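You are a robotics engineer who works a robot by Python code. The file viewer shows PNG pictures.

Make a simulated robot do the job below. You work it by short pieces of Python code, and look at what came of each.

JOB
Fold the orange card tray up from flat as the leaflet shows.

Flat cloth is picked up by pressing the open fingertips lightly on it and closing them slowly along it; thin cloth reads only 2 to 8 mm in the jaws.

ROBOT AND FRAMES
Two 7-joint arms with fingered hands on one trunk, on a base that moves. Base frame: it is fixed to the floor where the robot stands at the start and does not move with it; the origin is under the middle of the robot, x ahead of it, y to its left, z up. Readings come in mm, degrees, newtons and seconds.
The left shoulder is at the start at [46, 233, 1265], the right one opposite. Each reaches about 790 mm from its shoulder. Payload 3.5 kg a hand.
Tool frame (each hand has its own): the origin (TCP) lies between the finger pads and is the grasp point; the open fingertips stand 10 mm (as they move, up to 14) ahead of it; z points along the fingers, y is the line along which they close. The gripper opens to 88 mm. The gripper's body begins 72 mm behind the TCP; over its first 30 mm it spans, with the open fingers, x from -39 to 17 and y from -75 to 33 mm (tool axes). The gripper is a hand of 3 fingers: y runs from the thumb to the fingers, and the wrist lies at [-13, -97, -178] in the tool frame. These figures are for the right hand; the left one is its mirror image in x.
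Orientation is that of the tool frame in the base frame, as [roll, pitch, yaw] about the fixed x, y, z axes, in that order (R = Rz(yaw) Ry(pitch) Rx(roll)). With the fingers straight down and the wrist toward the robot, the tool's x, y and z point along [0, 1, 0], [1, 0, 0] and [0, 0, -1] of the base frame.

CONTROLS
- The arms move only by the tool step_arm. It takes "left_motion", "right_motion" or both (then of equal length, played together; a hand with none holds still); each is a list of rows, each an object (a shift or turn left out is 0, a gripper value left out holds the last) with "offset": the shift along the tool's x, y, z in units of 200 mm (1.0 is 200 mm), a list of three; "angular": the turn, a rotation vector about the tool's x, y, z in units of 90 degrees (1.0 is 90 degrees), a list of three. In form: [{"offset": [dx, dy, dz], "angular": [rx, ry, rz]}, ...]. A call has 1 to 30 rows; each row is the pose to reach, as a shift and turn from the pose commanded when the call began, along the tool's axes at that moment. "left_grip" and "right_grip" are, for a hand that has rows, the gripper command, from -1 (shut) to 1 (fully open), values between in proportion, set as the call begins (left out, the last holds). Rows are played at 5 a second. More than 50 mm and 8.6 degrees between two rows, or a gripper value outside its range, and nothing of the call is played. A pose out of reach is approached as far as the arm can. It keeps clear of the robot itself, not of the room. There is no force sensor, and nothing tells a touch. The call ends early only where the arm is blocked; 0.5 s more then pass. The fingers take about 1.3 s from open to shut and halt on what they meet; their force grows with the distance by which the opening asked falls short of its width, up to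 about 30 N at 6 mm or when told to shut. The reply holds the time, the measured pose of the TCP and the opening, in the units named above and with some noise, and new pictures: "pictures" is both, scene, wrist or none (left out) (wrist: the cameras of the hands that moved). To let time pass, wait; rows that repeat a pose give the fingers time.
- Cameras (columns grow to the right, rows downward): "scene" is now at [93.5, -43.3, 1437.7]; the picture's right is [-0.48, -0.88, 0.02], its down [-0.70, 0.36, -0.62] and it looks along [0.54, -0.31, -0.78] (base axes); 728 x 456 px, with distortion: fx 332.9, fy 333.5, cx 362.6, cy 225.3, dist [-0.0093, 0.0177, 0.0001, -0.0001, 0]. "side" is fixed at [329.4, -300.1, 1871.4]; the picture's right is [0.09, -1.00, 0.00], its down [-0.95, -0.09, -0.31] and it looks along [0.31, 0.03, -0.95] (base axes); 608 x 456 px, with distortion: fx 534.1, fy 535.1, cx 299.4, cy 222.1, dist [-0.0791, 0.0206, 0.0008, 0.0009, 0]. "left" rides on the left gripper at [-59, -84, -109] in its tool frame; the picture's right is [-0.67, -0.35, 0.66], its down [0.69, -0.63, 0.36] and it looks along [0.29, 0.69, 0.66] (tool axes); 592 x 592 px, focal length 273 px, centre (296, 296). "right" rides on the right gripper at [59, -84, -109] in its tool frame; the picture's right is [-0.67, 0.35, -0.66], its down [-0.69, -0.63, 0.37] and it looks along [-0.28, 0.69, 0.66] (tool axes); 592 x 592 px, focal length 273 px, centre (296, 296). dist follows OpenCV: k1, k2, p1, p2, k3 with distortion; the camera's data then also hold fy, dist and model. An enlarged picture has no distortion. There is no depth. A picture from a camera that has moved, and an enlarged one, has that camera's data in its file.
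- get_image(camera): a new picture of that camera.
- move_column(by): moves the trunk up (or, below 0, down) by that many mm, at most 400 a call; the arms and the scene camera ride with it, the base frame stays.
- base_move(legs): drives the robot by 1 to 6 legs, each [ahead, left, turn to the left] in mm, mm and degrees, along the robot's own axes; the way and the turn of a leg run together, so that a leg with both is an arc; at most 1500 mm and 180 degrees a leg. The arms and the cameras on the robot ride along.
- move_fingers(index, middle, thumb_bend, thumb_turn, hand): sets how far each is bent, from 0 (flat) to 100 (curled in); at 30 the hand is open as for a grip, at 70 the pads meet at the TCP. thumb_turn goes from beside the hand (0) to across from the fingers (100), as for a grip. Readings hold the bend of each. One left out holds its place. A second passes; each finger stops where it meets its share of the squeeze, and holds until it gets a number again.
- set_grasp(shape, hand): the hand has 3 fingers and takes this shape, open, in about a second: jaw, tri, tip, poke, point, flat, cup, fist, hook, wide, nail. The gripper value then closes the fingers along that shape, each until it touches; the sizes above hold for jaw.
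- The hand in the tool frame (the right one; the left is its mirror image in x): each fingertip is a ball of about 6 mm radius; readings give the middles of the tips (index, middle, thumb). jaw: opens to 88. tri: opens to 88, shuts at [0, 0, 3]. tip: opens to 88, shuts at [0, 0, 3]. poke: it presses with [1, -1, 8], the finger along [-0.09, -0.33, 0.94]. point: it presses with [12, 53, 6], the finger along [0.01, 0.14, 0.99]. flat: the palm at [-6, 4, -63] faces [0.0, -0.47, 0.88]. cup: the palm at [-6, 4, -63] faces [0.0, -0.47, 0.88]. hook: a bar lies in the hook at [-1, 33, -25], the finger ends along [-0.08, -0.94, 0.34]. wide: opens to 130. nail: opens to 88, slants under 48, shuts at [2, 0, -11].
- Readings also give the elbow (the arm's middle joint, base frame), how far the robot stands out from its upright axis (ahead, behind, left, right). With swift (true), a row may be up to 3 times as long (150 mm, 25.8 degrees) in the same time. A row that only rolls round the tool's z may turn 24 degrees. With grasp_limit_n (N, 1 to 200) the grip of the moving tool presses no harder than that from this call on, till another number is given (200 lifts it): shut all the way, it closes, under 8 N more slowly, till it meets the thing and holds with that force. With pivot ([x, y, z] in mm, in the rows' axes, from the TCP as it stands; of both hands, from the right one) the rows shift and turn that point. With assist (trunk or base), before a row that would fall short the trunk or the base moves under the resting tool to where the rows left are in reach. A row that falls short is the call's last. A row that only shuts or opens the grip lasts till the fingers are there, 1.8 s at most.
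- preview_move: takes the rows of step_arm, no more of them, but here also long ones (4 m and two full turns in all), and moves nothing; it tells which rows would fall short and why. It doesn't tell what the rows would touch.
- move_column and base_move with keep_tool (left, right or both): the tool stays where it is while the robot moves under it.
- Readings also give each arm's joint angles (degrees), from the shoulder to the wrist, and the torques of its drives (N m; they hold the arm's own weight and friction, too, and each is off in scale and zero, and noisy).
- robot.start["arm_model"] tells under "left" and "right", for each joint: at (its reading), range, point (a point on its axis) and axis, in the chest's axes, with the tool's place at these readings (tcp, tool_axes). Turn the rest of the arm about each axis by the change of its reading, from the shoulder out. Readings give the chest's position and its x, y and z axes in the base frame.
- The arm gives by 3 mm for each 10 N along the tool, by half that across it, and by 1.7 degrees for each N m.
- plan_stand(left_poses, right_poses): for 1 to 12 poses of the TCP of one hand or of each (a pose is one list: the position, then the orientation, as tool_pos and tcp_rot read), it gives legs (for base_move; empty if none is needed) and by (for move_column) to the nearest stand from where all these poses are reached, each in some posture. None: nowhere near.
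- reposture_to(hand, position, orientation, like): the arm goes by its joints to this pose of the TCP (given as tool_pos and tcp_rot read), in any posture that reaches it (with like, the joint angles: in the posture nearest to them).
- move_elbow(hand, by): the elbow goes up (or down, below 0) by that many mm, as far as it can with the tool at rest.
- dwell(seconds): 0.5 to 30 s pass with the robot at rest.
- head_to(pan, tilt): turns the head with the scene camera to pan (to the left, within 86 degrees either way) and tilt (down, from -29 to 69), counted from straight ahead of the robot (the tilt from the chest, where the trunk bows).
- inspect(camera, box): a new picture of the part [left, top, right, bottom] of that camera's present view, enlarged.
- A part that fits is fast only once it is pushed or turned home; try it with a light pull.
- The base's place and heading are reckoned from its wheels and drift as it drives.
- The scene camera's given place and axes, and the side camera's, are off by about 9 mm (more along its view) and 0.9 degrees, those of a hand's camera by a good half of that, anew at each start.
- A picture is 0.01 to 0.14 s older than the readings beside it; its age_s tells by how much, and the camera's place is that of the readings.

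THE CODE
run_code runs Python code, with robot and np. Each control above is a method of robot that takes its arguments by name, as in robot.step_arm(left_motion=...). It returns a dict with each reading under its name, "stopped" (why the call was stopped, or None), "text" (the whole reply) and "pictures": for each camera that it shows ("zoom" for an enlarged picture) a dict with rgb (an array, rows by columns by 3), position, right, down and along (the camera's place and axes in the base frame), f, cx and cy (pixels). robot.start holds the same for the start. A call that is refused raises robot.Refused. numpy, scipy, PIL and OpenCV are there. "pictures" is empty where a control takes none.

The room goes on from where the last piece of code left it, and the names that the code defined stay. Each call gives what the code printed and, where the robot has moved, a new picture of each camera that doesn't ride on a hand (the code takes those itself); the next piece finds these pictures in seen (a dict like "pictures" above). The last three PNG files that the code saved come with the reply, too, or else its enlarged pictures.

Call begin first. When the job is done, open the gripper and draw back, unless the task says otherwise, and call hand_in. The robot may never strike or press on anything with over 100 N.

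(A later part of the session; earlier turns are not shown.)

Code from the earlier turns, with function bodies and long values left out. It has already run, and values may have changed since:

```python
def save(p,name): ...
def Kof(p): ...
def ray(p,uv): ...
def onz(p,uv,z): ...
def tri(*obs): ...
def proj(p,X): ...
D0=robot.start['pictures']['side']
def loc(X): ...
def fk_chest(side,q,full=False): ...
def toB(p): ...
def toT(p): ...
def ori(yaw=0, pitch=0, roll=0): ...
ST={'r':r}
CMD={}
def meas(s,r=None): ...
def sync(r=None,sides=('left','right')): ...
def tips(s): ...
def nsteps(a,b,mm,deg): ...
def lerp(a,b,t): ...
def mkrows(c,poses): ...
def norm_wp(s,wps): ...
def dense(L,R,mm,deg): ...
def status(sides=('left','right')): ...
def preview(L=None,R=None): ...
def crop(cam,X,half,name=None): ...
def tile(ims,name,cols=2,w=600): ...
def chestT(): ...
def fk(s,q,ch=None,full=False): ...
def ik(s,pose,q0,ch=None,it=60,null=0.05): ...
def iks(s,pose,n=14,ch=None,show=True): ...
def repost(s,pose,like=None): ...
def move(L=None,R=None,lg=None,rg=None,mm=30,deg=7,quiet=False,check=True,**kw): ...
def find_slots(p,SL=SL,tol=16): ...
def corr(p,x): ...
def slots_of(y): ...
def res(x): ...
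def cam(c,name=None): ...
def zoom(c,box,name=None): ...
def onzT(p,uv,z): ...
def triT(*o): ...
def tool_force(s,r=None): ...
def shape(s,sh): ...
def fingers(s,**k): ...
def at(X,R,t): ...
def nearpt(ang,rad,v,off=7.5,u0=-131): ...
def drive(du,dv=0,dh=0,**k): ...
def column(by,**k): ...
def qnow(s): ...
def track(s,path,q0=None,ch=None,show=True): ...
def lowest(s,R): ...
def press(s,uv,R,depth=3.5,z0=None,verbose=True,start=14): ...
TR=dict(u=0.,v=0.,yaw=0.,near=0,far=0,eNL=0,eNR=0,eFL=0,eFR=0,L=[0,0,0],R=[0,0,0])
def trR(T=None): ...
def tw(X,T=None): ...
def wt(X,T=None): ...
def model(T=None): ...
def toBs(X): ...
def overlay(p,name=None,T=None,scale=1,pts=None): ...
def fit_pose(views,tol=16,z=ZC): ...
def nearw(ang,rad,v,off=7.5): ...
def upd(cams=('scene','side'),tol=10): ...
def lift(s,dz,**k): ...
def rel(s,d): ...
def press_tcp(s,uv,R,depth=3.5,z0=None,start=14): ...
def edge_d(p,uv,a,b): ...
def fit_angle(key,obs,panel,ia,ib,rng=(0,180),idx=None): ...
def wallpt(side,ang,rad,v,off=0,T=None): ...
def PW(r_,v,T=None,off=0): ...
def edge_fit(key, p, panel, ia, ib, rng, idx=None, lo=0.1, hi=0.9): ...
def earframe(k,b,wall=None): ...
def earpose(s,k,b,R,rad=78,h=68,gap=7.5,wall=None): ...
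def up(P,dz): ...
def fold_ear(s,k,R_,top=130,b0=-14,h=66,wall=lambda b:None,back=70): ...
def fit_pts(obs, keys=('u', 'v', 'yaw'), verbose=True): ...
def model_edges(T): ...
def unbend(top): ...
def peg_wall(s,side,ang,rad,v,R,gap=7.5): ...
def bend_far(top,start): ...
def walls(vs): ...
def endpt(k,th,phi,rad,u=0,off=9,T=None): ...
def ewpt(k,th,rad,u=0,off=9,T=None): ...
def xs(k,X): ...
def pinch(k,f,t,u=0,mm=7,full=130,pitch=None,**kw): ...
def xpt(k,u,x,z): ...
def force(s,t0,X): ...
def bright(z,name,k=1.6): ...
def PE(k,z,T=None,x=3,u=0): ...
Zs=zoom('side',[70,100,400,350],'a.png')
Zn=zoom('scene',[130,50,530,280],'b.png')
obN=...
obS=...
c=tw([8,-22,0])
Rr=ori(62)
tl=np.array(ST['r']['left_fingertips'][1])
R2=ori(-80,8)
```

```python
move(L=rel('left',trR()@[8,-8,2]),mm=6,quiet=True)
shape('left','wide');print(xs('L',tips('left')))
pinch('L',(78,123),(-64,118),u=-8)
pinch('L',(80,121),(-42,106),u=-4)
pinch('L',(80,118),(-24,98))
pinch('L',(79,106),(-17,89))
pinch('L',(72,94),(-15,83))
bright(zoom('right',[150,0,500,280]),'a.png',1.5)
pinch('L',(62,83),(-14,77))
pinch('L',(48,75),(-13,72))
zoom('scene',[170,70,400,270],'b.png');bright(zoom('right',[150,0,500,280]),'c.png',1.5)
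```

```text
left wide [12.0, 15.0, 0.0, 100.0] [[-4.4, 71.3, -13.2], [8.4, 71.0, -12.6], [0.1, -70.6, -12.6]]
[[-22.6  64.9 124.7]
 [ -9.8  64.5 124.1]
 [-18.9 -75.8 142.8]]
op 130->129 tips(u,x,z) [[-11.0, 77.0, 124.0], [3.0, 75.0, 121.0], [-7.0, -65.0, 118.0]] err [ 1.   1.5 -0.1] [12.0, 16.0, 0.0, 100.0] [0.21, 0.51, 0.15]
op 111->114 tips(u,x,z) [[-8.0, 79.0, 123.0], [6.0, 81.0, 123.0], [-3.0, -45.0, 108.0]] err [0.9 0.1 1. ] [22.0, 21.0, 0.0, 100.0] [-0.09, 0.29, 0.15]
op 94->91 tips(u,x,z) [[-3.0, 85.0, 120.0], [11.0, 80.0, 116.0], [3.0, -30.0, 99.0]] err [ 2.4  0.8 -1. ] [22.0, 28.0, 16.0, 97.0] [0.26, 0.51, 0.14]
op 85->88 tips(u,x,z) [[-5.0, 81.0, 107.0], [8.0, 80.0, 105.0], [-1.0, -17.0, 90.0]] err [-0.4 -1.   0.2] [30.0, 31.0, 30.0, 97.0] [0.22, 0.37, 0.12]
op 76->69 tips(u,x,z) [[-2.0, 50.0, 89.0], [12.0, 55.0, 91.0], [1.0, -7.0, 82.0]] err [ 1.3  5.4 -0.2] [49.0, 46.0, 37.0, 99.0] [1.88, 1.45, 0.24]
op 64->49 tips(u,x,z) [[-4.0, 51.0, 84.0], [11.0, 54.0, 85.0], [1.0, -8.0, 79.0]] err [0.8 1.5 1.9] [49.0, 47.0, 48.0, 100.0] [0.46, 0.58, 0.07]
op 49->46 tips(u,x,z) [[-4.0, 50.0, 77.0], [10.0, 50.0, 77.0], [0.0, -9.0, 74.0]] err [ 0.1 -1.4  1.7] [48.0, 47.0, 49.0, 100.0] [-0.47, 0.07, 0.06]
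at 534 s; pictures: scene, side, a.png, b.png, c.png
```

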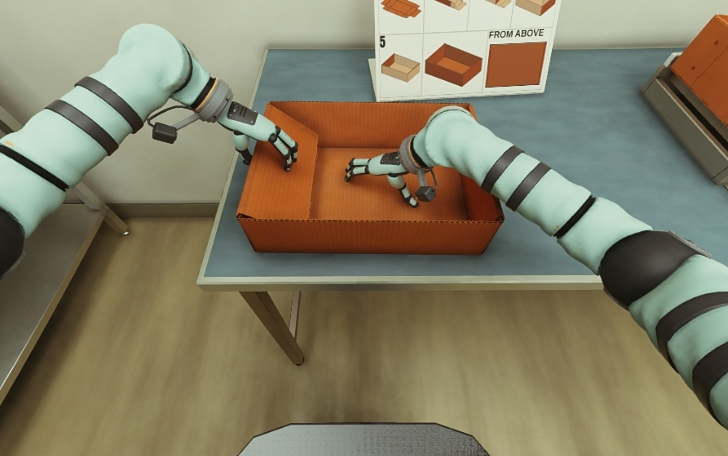

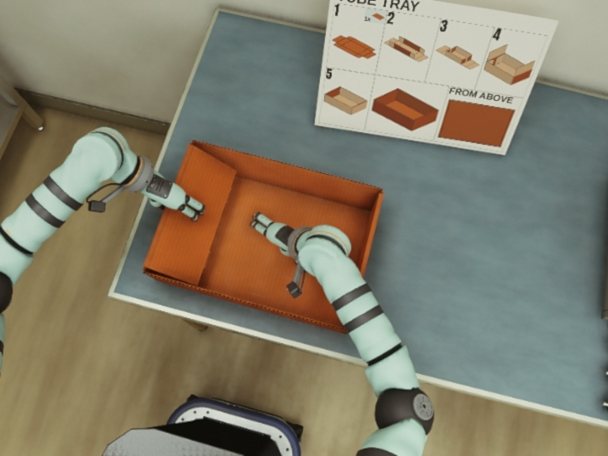

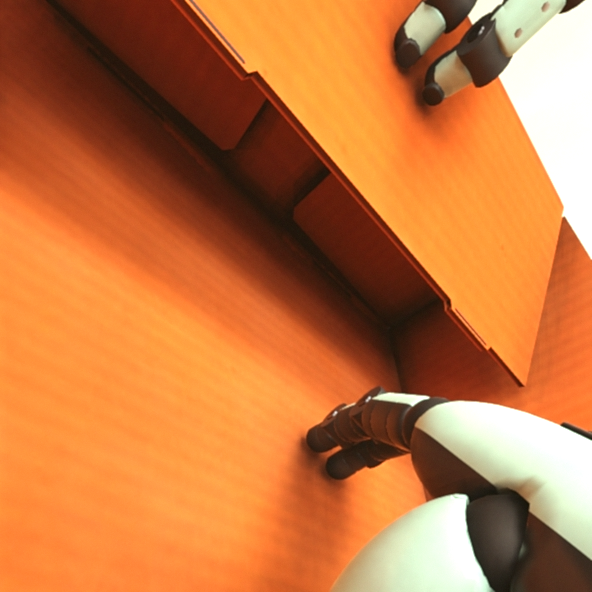

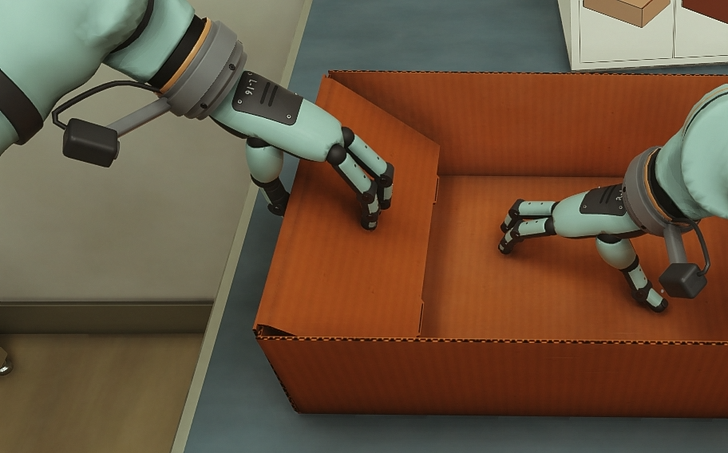

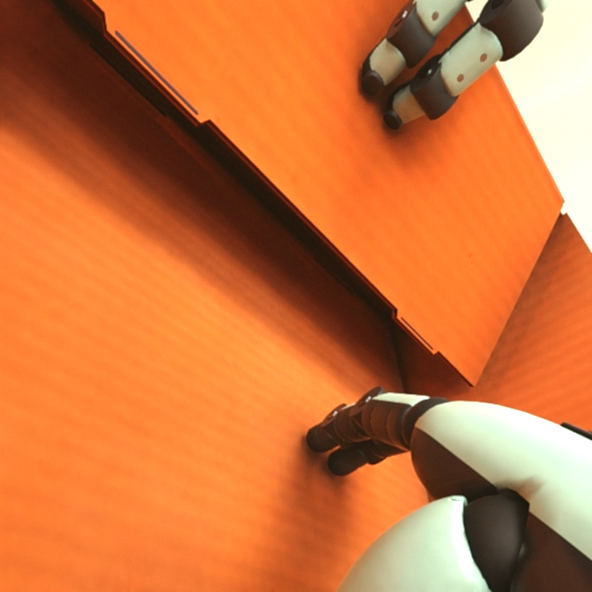

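```python
pinch('L',(36,69),(-12,68))
pinch('L',(28,67),(-10,67))
P=CMD['left']
move(L=[P]*8,lg=-1,grasp_limit_n=20,quiet=True)
for i in range(2):
    ST['r']=robot.dwell(seconds=1.0);print(ST['r']['left_opening'],ST['r']['left_bend'],xs('L',tips('left')).round(0).tolist())
move(L=[rel('left',trR()@[0,3,0])]*3,mm=3,lg=-1,grasp_limit_n=200)
for i in range(2):
    ST['r']=robot.dwell(seconds=1.0);print(ST['r']['left_opening'],ST['r']['left_bend'],xs('L',tips('left')).round(0).tolist())
zoom('scene',[170,70,400,270],'b.png');bright(zoom('right',[150,0,450,250]),'c.png',1.5)
```

```text
op 36->42 tips(u,x,z) [[-4.0, 43.0, 71.0], [12.0, 45.0, 71.0], [-0.0, -10.0, 71.0]] err [ 1.5 -2.4  2.5] [49.0, 48.0, 52.0, 100.0] [-0.77, -0.29, 0.1]
op 26->42 tips(u,x,z) [[-6.0, 37.0, 67.0], [10.0, 39.0, 68.0], [-2.0, -16.0, 68.0]] err [-0.5  0.8  0.7] [49.0, 48.0, 52.0, 100.0] [-0.84, -0.35, 0.09]
34.2 [53.0, 53.0, 56.0, 100.0] [[-3.0, 32.0, 67.0], [11.0, 33.0, 67.0], [0.0, -10.0, 69.0]]
29.8 [56.0, 55.0, 58.0, 100.0] [[-5.0, 30.0, 67.0], [10.0, 29.0, 66.0], [0.0, -11.0, 67.0]]
left pos [-10.2 218.7 894.1] err [1.4 1.6 0.6] aerr 0.3 open 18.1 bend [62.0, 62.0, 63.0, 100.0] q [ 63  44 -41  68 126 -94 -36] elb [-262.9  427.6 1059.2]
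16.8 [63.0, 62.0, 62.0, 100.0] [[-3.0, 19.0, 68.0], [11.0, 19.0, 67.0], [0.0, -8.0, 68.0]]
16.3 [63.0, 63.0, 62.0, 100.0] [[-1.0, 19.0, 69.0], [9.0, 20.0, 68.0], [-0.0, -6.0, 69.0]]
at 547 s; pictures: scene, side, b.png, c.png
```

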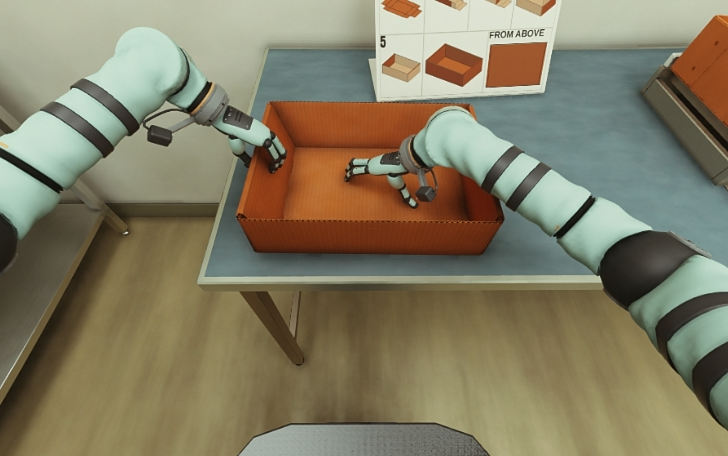

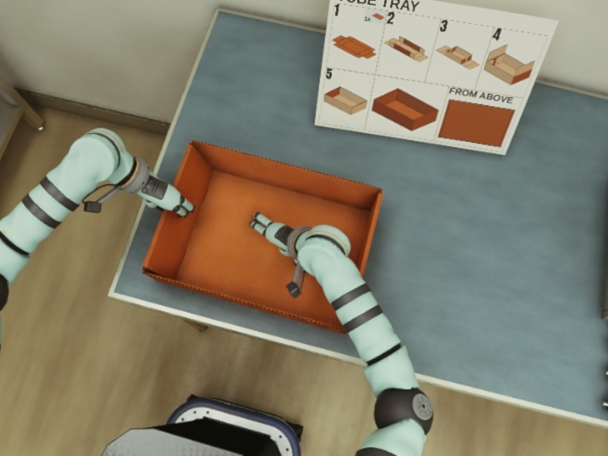

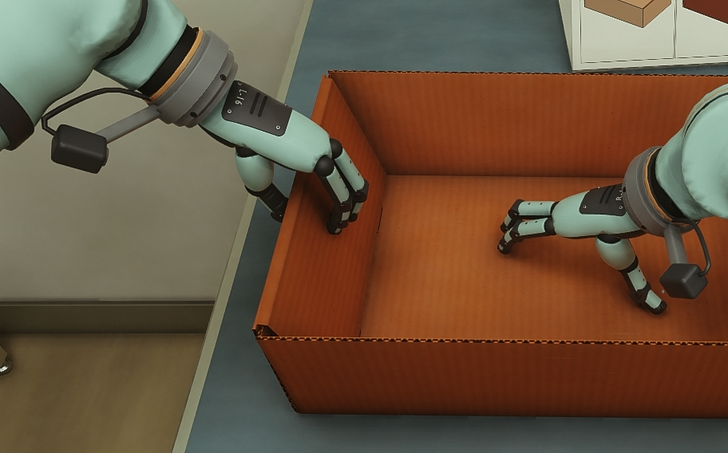

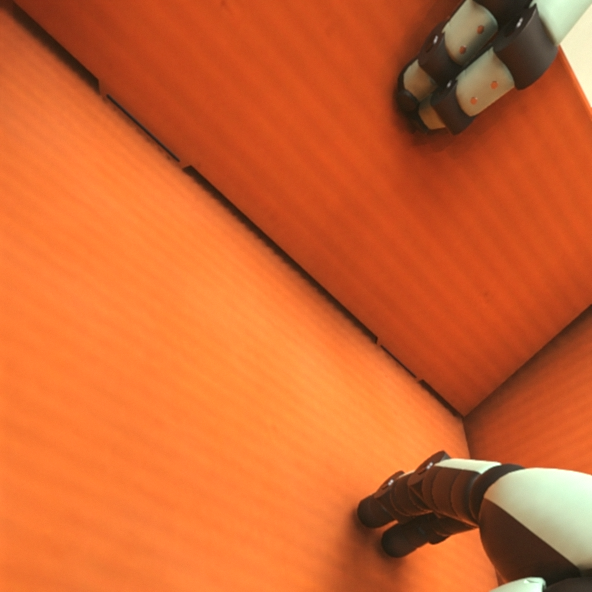

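```python
lift('right',45,quiet=True)
shape('right','flat');ST['r']=robot.dwell(seconds=1.2)
tm=np.array(ST['r']['right_fingertips'][1])
Rr=ori(80,0)
move(R=[at(xpt('L',8,90,40),Rr,tm),at(xpt('L',6,50,15),Rr,tm)],mm=15)
move(R=at(xpt('L',6,44,15),Rr,tm),mm=3,quiet=True)
print(xs('L',tips('right')).round(0))
t0=np.array(ST['r']['right_joint torques']);t0l=np.array(ST['r']['left_joint torques'])
for x in (40,36,32,28,24,20,17,14,11,8,5):
    move(R=at(xpt('L',6,x,15),Rr,tm),mm=3,quiet=True)
    F=force('right',t0,tips('right')[1])
    print(x,'R',xs('L',tips('right'))[:2].round(0).tolist(),ST['r']['right_bend'][:2],'F',F,'L',xs('L',tips('left'))[:,1:].round(0).tolist(),ST['r']['left_opening'],force('left',t0l,tips('left')[2]))
    if np.linalg.norm(F)>21: break
zoom('scene',[200,100,400,270],'b.png');bright(zoom('right',[130,40,370,280]),'c.png',1.5)
```

```text
right flat [0.0, 0.0, 70.0, 2.0] [[9.5, 81.2, -20.1], [-9.8, 89.4, -15.8], [34.7, 46.8, -39.1]]
right pos [-31.   87.4 821.8] err [ 0.9  0.9 -0.9] aerr 0.4 open 0.1 bend [0.0, 0.0, 32.0, 0.0] q [ 65  18 -48  64  94 -73 -17] elb [-253.1 -204.3 1007.7]
[[-16.  48.  18.]
 [  6.  43.  14.]
 [-45.  77.  39.]]
40 R [[-15.0, 45.0, 19.0], [6.0, 40.0, 15.0]] [0.0, 0.0] F [-0.1 -0.3 -0.2] L [[19.0, 69.0], [21.0, 69.0], [-6.0, 70.0]] 15.3 [-0.6  0.6  0.9]
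36 R [[-14.0, 42.0, 20.0], [7.0, 39.0, 14.0]] [0.0, 2.0] F [ 0.   5.1 -2.6] L [[19.0, 69.0], [20.0, 69.0], [-6.0, 70.0]] 15.2 [-1.7 -3.2  1. ]
32 R [[-14.0, 38.0, 19.0], [6.0, 35.0, 12.0]] [0.0, 1.0] F [-0.7  7.9 -2.2] L [[16.0, 70.0], [17.0, 69.0], [-9.0, 69.0]] 14.8 [-3.7 -7.4  2. ]
28 R [[-14.0, 35.0, 20.0], [7.0, 33.0, 13.0]] [0.0, 3.0] F [-0.1 11.2 -3.7] L [[14.0, 69.0], [16.0, 69.0], [-11.0, 69.0]] 14.9 [ -5.  -10.2   1.7]
24 R [[-13.0, 32.0, 20.0], [7.0, 28.0, 15.0]] [0.0, 1.0] F [-0.7 12.8 -1.2] L [[11.0, 70.0], [13.0, 70.0], [-12.0, 69.0]] 14.2 [ -6.  -12.5   2. ]
20 R [[-15.0, 26.0, 20.0], [6.0, 24.0, 14.0]] [0.0, 2.0] F [-1.6 13.6 -0.8] L [[12.0, 70.0], [12.0, 71.0], [-11.0, 71.0]] 13.9 [ -7.1 -15.7   1.2]
17 R [[-15.0, 25.0, 19.0], [7.0, 22.0, 14.0]] [0.0, 1.0] F [-2.  14.6 -0.2] L [[10.0, 70.0], [12.0, 70.0], [-12.0, 70.0]] 13.5 [ -6.2 -16.6   1.8]
14 R [[-13.0, 21.0, 16.0], [7.0, 17.0, 11.0]] [0.0, 0.0] F [-3.3 11.4  2.5] L [[6.0, 70.0], [8.0, 70.0], [-11.0, 70.0]] 13.2 [ -7.6 -16.7   2.4]
11 R [[-15.0, 16.0, 16.0], [6.0, 11.0, 14.0]] [0.0, 0.0] F [-3.2 12.   2.8] L [[7.0, 70.0], [9.0, 71.0], [-9.0, 71.0]] 12.6 [ -6.6 -15.8   1.3]
8 R [[-13.0, 15.0, 19.0], [7.0, 10.0, 16.0]] [0.0, 0.0] F [-2.4 13.9 -1.1] L [[7.0, 69.0], [7.0, 69.0], [-9.0, 69.0]] 12.6 [ -7.  -19.    3.1]
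5 R [[-13.0, 13.0, 21.0], [8.0, 9.0, 17.0]] [0.0, 1.0] F [-2.7 16.1 -1.9] L [[6.0, 68.0], [7.0, 69.0], [-9.0, 69.0]] 12.9 [ -8.8 -20.6   5.2]
at 562 s; pictures: scene, side, b.png, c.png
```

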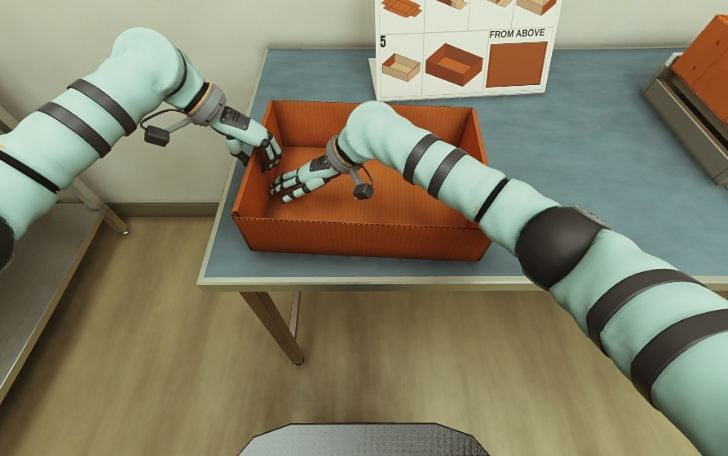

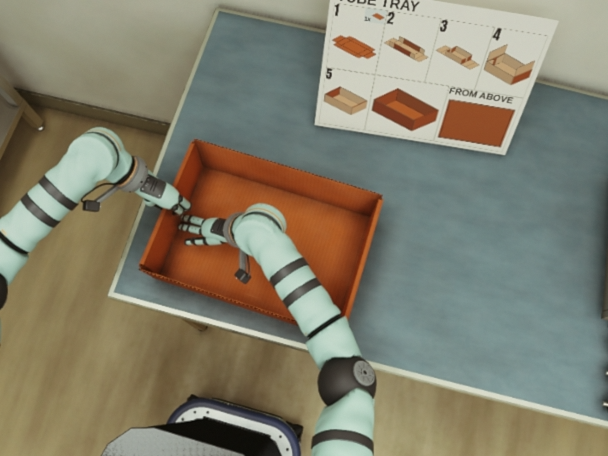

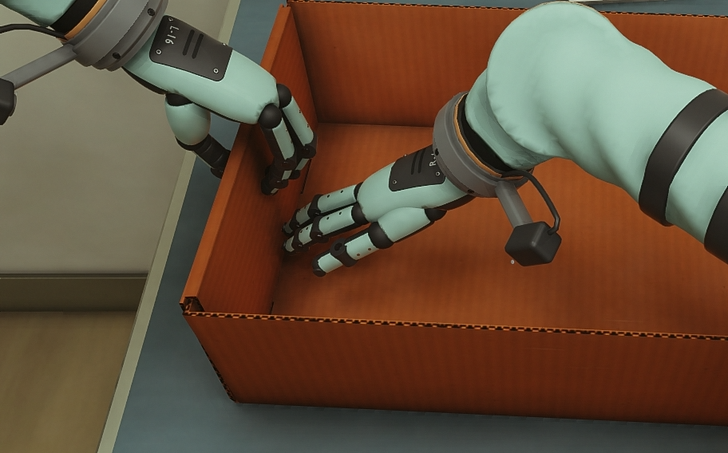

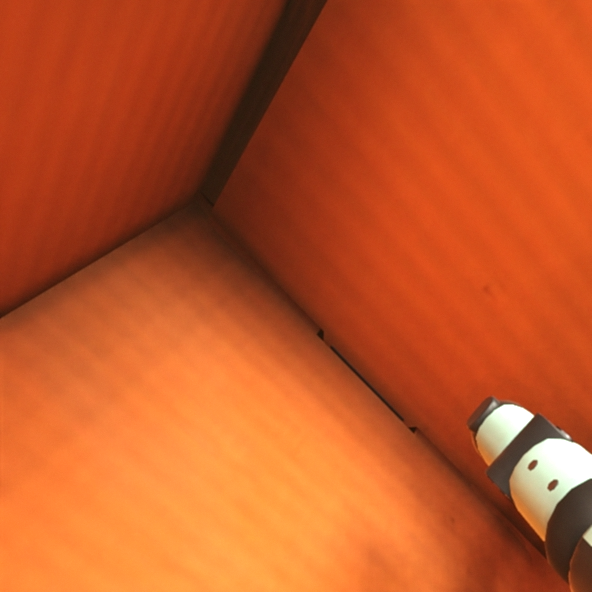

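```python
move(R=at(xpt('L',6,2,14),Rr,tm),mm=3,quiet=True)
print(force('right',t0,tips('right')[1]),xs('L',tips('right'))[:2].round(0).tolist())
bright(zoom('right',[230,140,330,240]),'a.png',1.5)
move(R=[at(xpt('L',6,22,16),Rr,tm),at(xpt('L',6,75,32),Rr,tm)],mm=6,quiet=True)
P=CMD['left']
move(L=[P]*6,lg=-0.2,quiet=True)
move(L=[rel('left',[0,0,95])],mm=15,quiet=True)
move(L=([-70,400,1020],ori(-75,0)),quiet=True)
ST['r']=robot.dwell(seconds=1.0)
bright(zoom('scene',[220,90,340,260]),'b.png');bright(zoom('right',[160,60,330,230]),'c.png',1.5)
```

```text
[-2.  19.6 -3.8] [[-13.0, 11.0, 21.0], [7.0, 8.0, 16.0]]
at 574 s; pictures: scene, side, a.png, b.png, c.png
```

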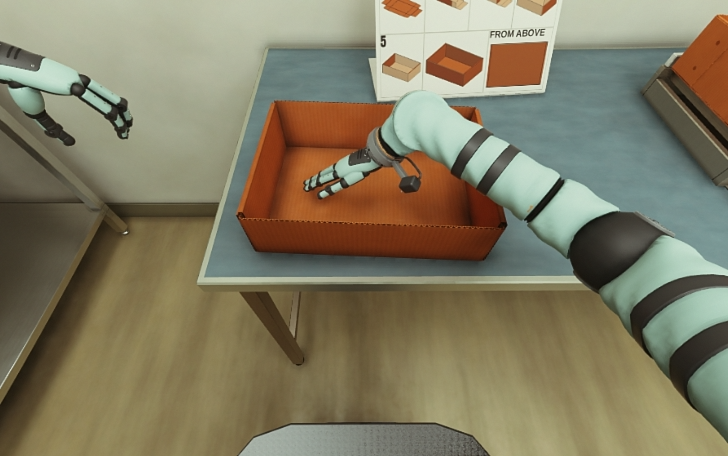

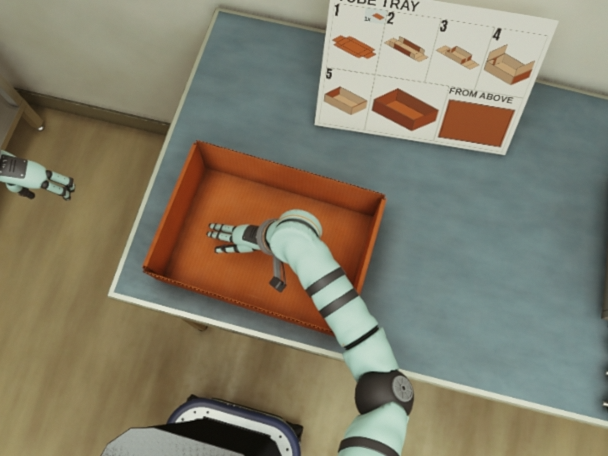

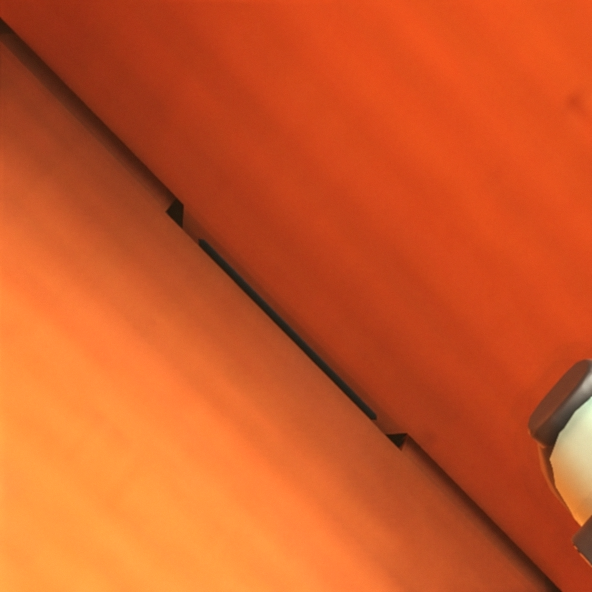

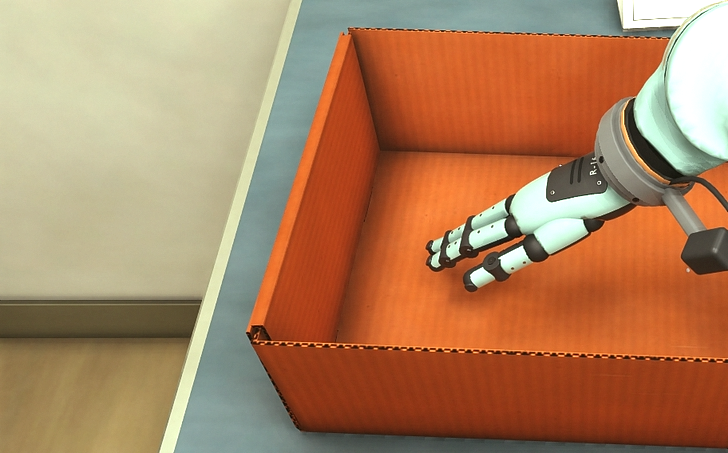

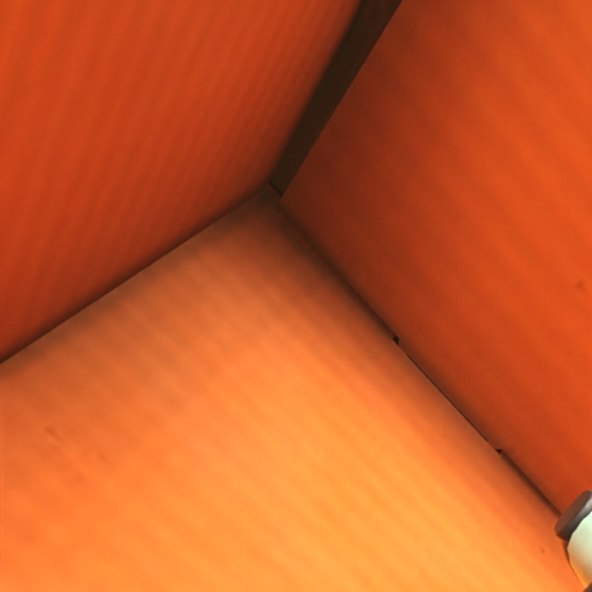

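```python
move(R=[rel('right',[0,0,150])],quiet=True)
shape('right','jaw');shape('left','jaw')
move(R=([-110,-200,1010],ori(55,0)),L=([-110,270,1010],ori(-55,0)),quiet=True)
ST['r']=robot.dwell(seconds=2.0)
TR['L']=[90,90,90];TR['yaw']=-3.5;TR['u']=-22;TR['v']=28
Zs=zoom('side',[120,125,410,350],'a.png');Zn=zoom('scene',[215,85,525,280],'b.png')
ims=[]
for c,k in (('right','L'),('left','R')):
    p=cam(c);uv=proj(p,toBs([xpt(k,110,8,0),xpt(k,-110,8,0)]));m=uv.mean(0);h=np.abs(uv[0]-uv[1]).max()/2+12
    print(c,uv)
    m=np.clip(m,h,592-h)
    z=zoom(c,[m[0]-h,m[1]-h,m[0]+h,m[1]+h]);ims.append(np.clip(z['rgb']*1.5,0,255).astype(np.uint8))
tile(ims,'c.png',2,592)
```

```text
right jaw [30.0, 30.0, 19.0, 97.0] [[5.0, 49.0, 1.8], [-9.2, 50.2, 2.9], [-0.3, -50.0, 1.0]]
left jaw [31.0, 30.0, 35.0, 97.0] [[-4.8, 48.8, 2.2], [9.3, 50.1, 3.1], [0.0, -49.5, 0.9]]
right [[295.8 182.2]
 [190.  110.8]]
left [[311.1 167.2]
 [423.3 102.1]]
at 586 s; pictures: scene, side, a.png, b.png, c.png
```

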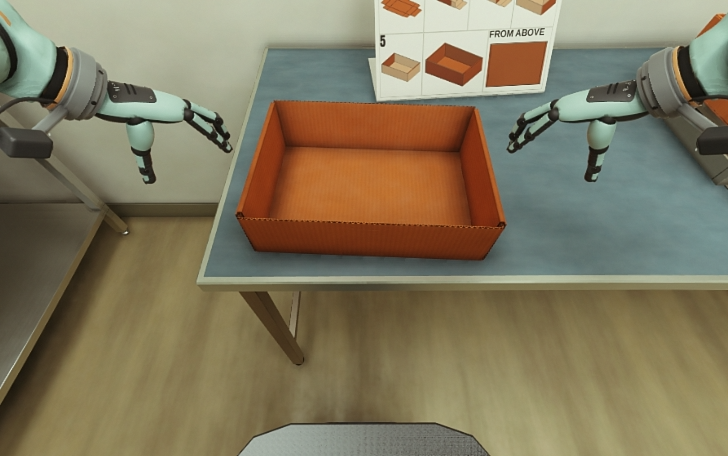

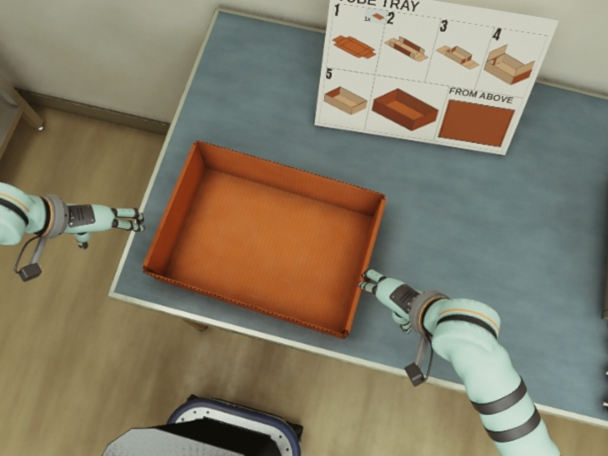

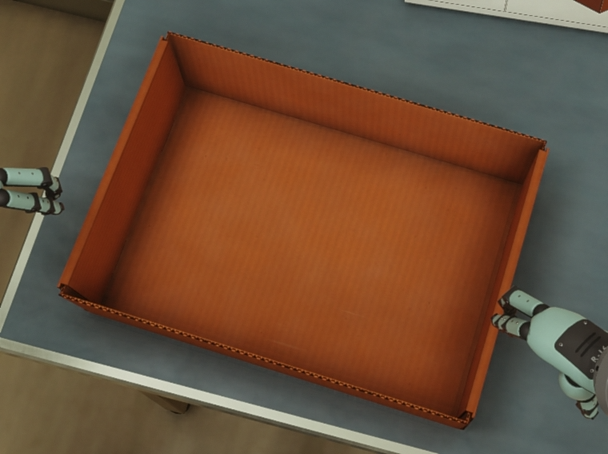

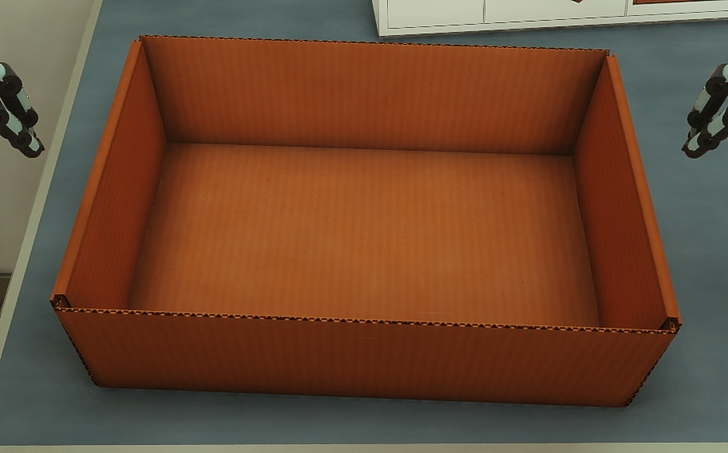

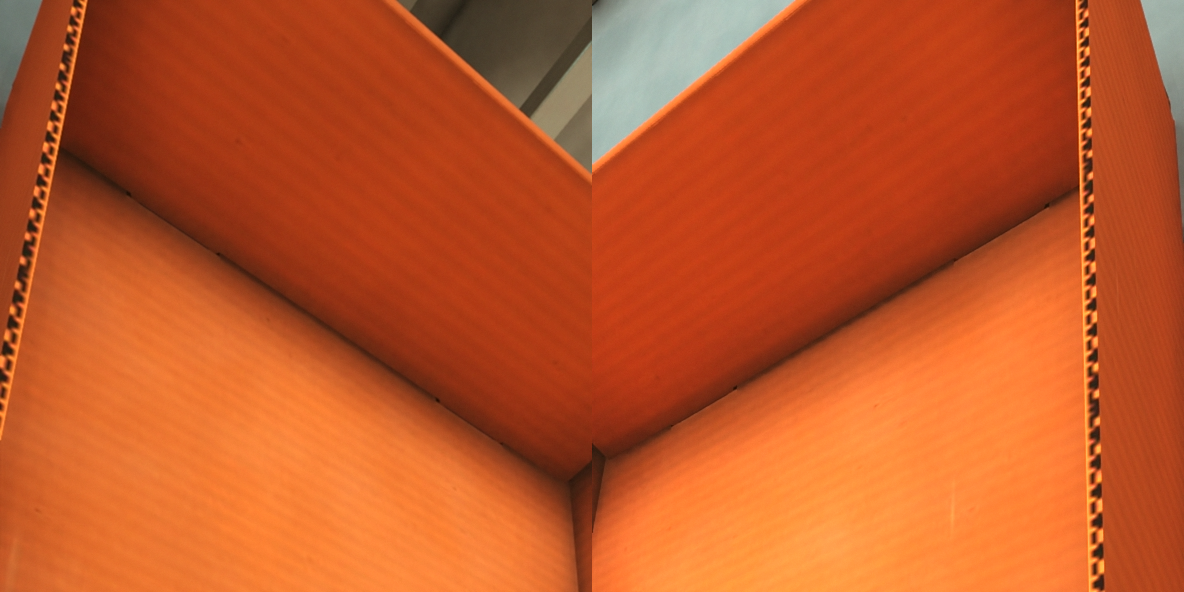

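```python
ob=[(Zn,(141,36),'far',1),(Zn,(609,50),'far',2),(Zn,(55,309),'near',1),(Zn,(678,332),'near',2),(Zn,(96,385),'near',0),(Zn,(628,405),'near',3),
    (Zs,(168,33),'far',1),(Zs,(546,141),'far',2),(Zs,(60,293),'near',1),(Zs,(468,424),'near',2),
    (Zn,(135,41),'L0',1),(Zn,(51,299),'L0',2),(Zn,(616,56),'R0',1),(Zn,(681,321),'R0',2),(Zs,(162,38),'L0',1),(Zs,(58,286),'L0',2),(Zs,(548,150),'R0',1),(Zs,(474,417),'R0',2)]
fit_pts(ob,keys=('u','v','yaw','near','far','L0','R0'))
move(R=([-190,-300,1080],ori(40,0)),L=([-190,400,1080],ori(-40,0)),lg=1,rg=1,quiet=True)
drive(-120,0)
ST['r']=robot.dwell(seconds=10)
Z2_=zoom('side',[120,125,410,350],'a.png')
print('mean change in side view',np.abs(Z2_['rgb'].astype(float)-Zs['rgb'])[20:440,70:480].mean())
D=cam('side');d=np.abs(D['rgb'].astype(float)-D0['rgb'])
print('leaflet change',d[0:120,330:520].mean())
crop('scene',tw([0,0,870]),75,'b.png');
```

```text
{'u': -18.5, 'v': 27.0, 'yaw': -2.7, 'near': 88.0, 'far': 86.5, 'L0': 89.5, 'R0': 89.6} rms 2.2
base [-700.5   52.1    0. ] -0.7199999999999989
mean change in side view 3.126515679442509
leaflet change 1.1390058479532164
at 603 s; pictures: scene, side, a.png, b.png
```

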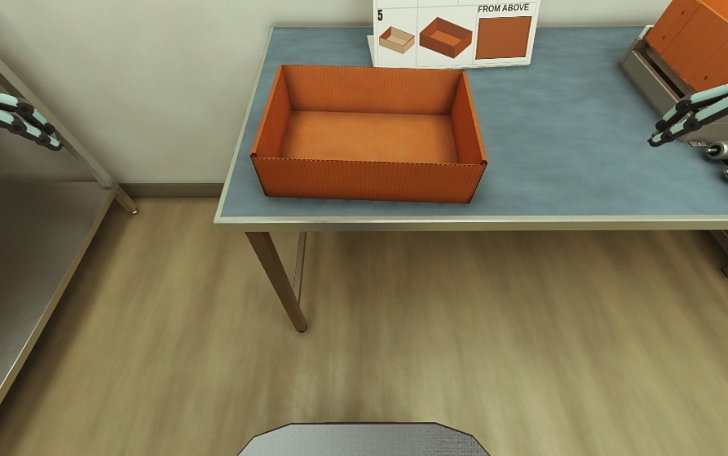

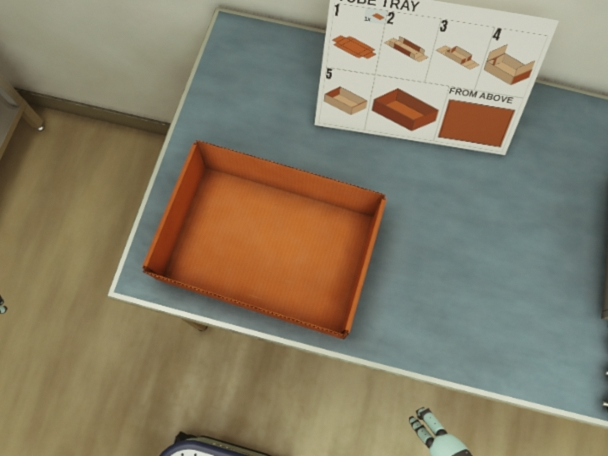

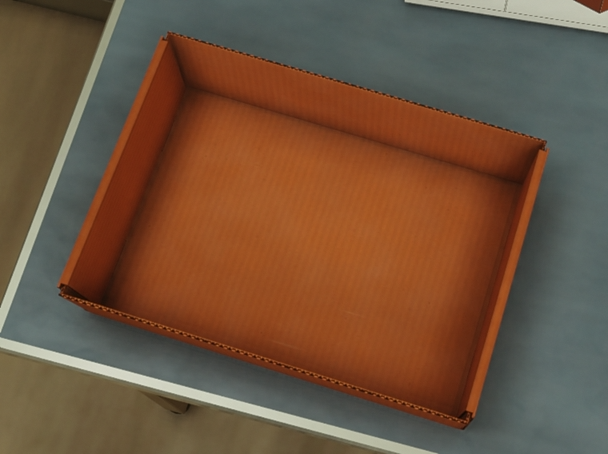

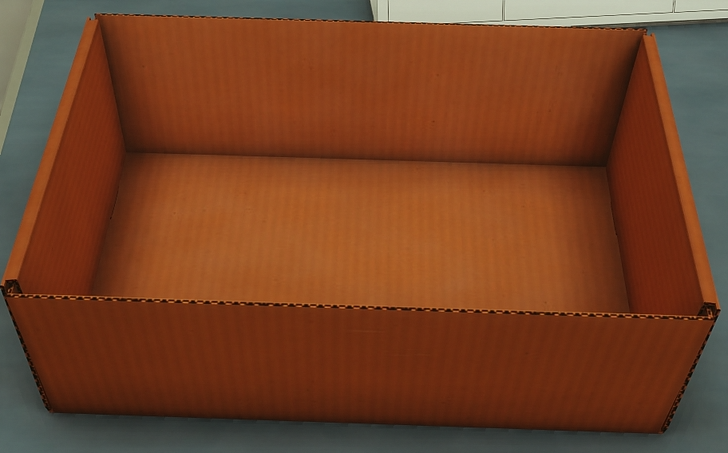

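Request:
hand_in()

```text
Handed in.
```

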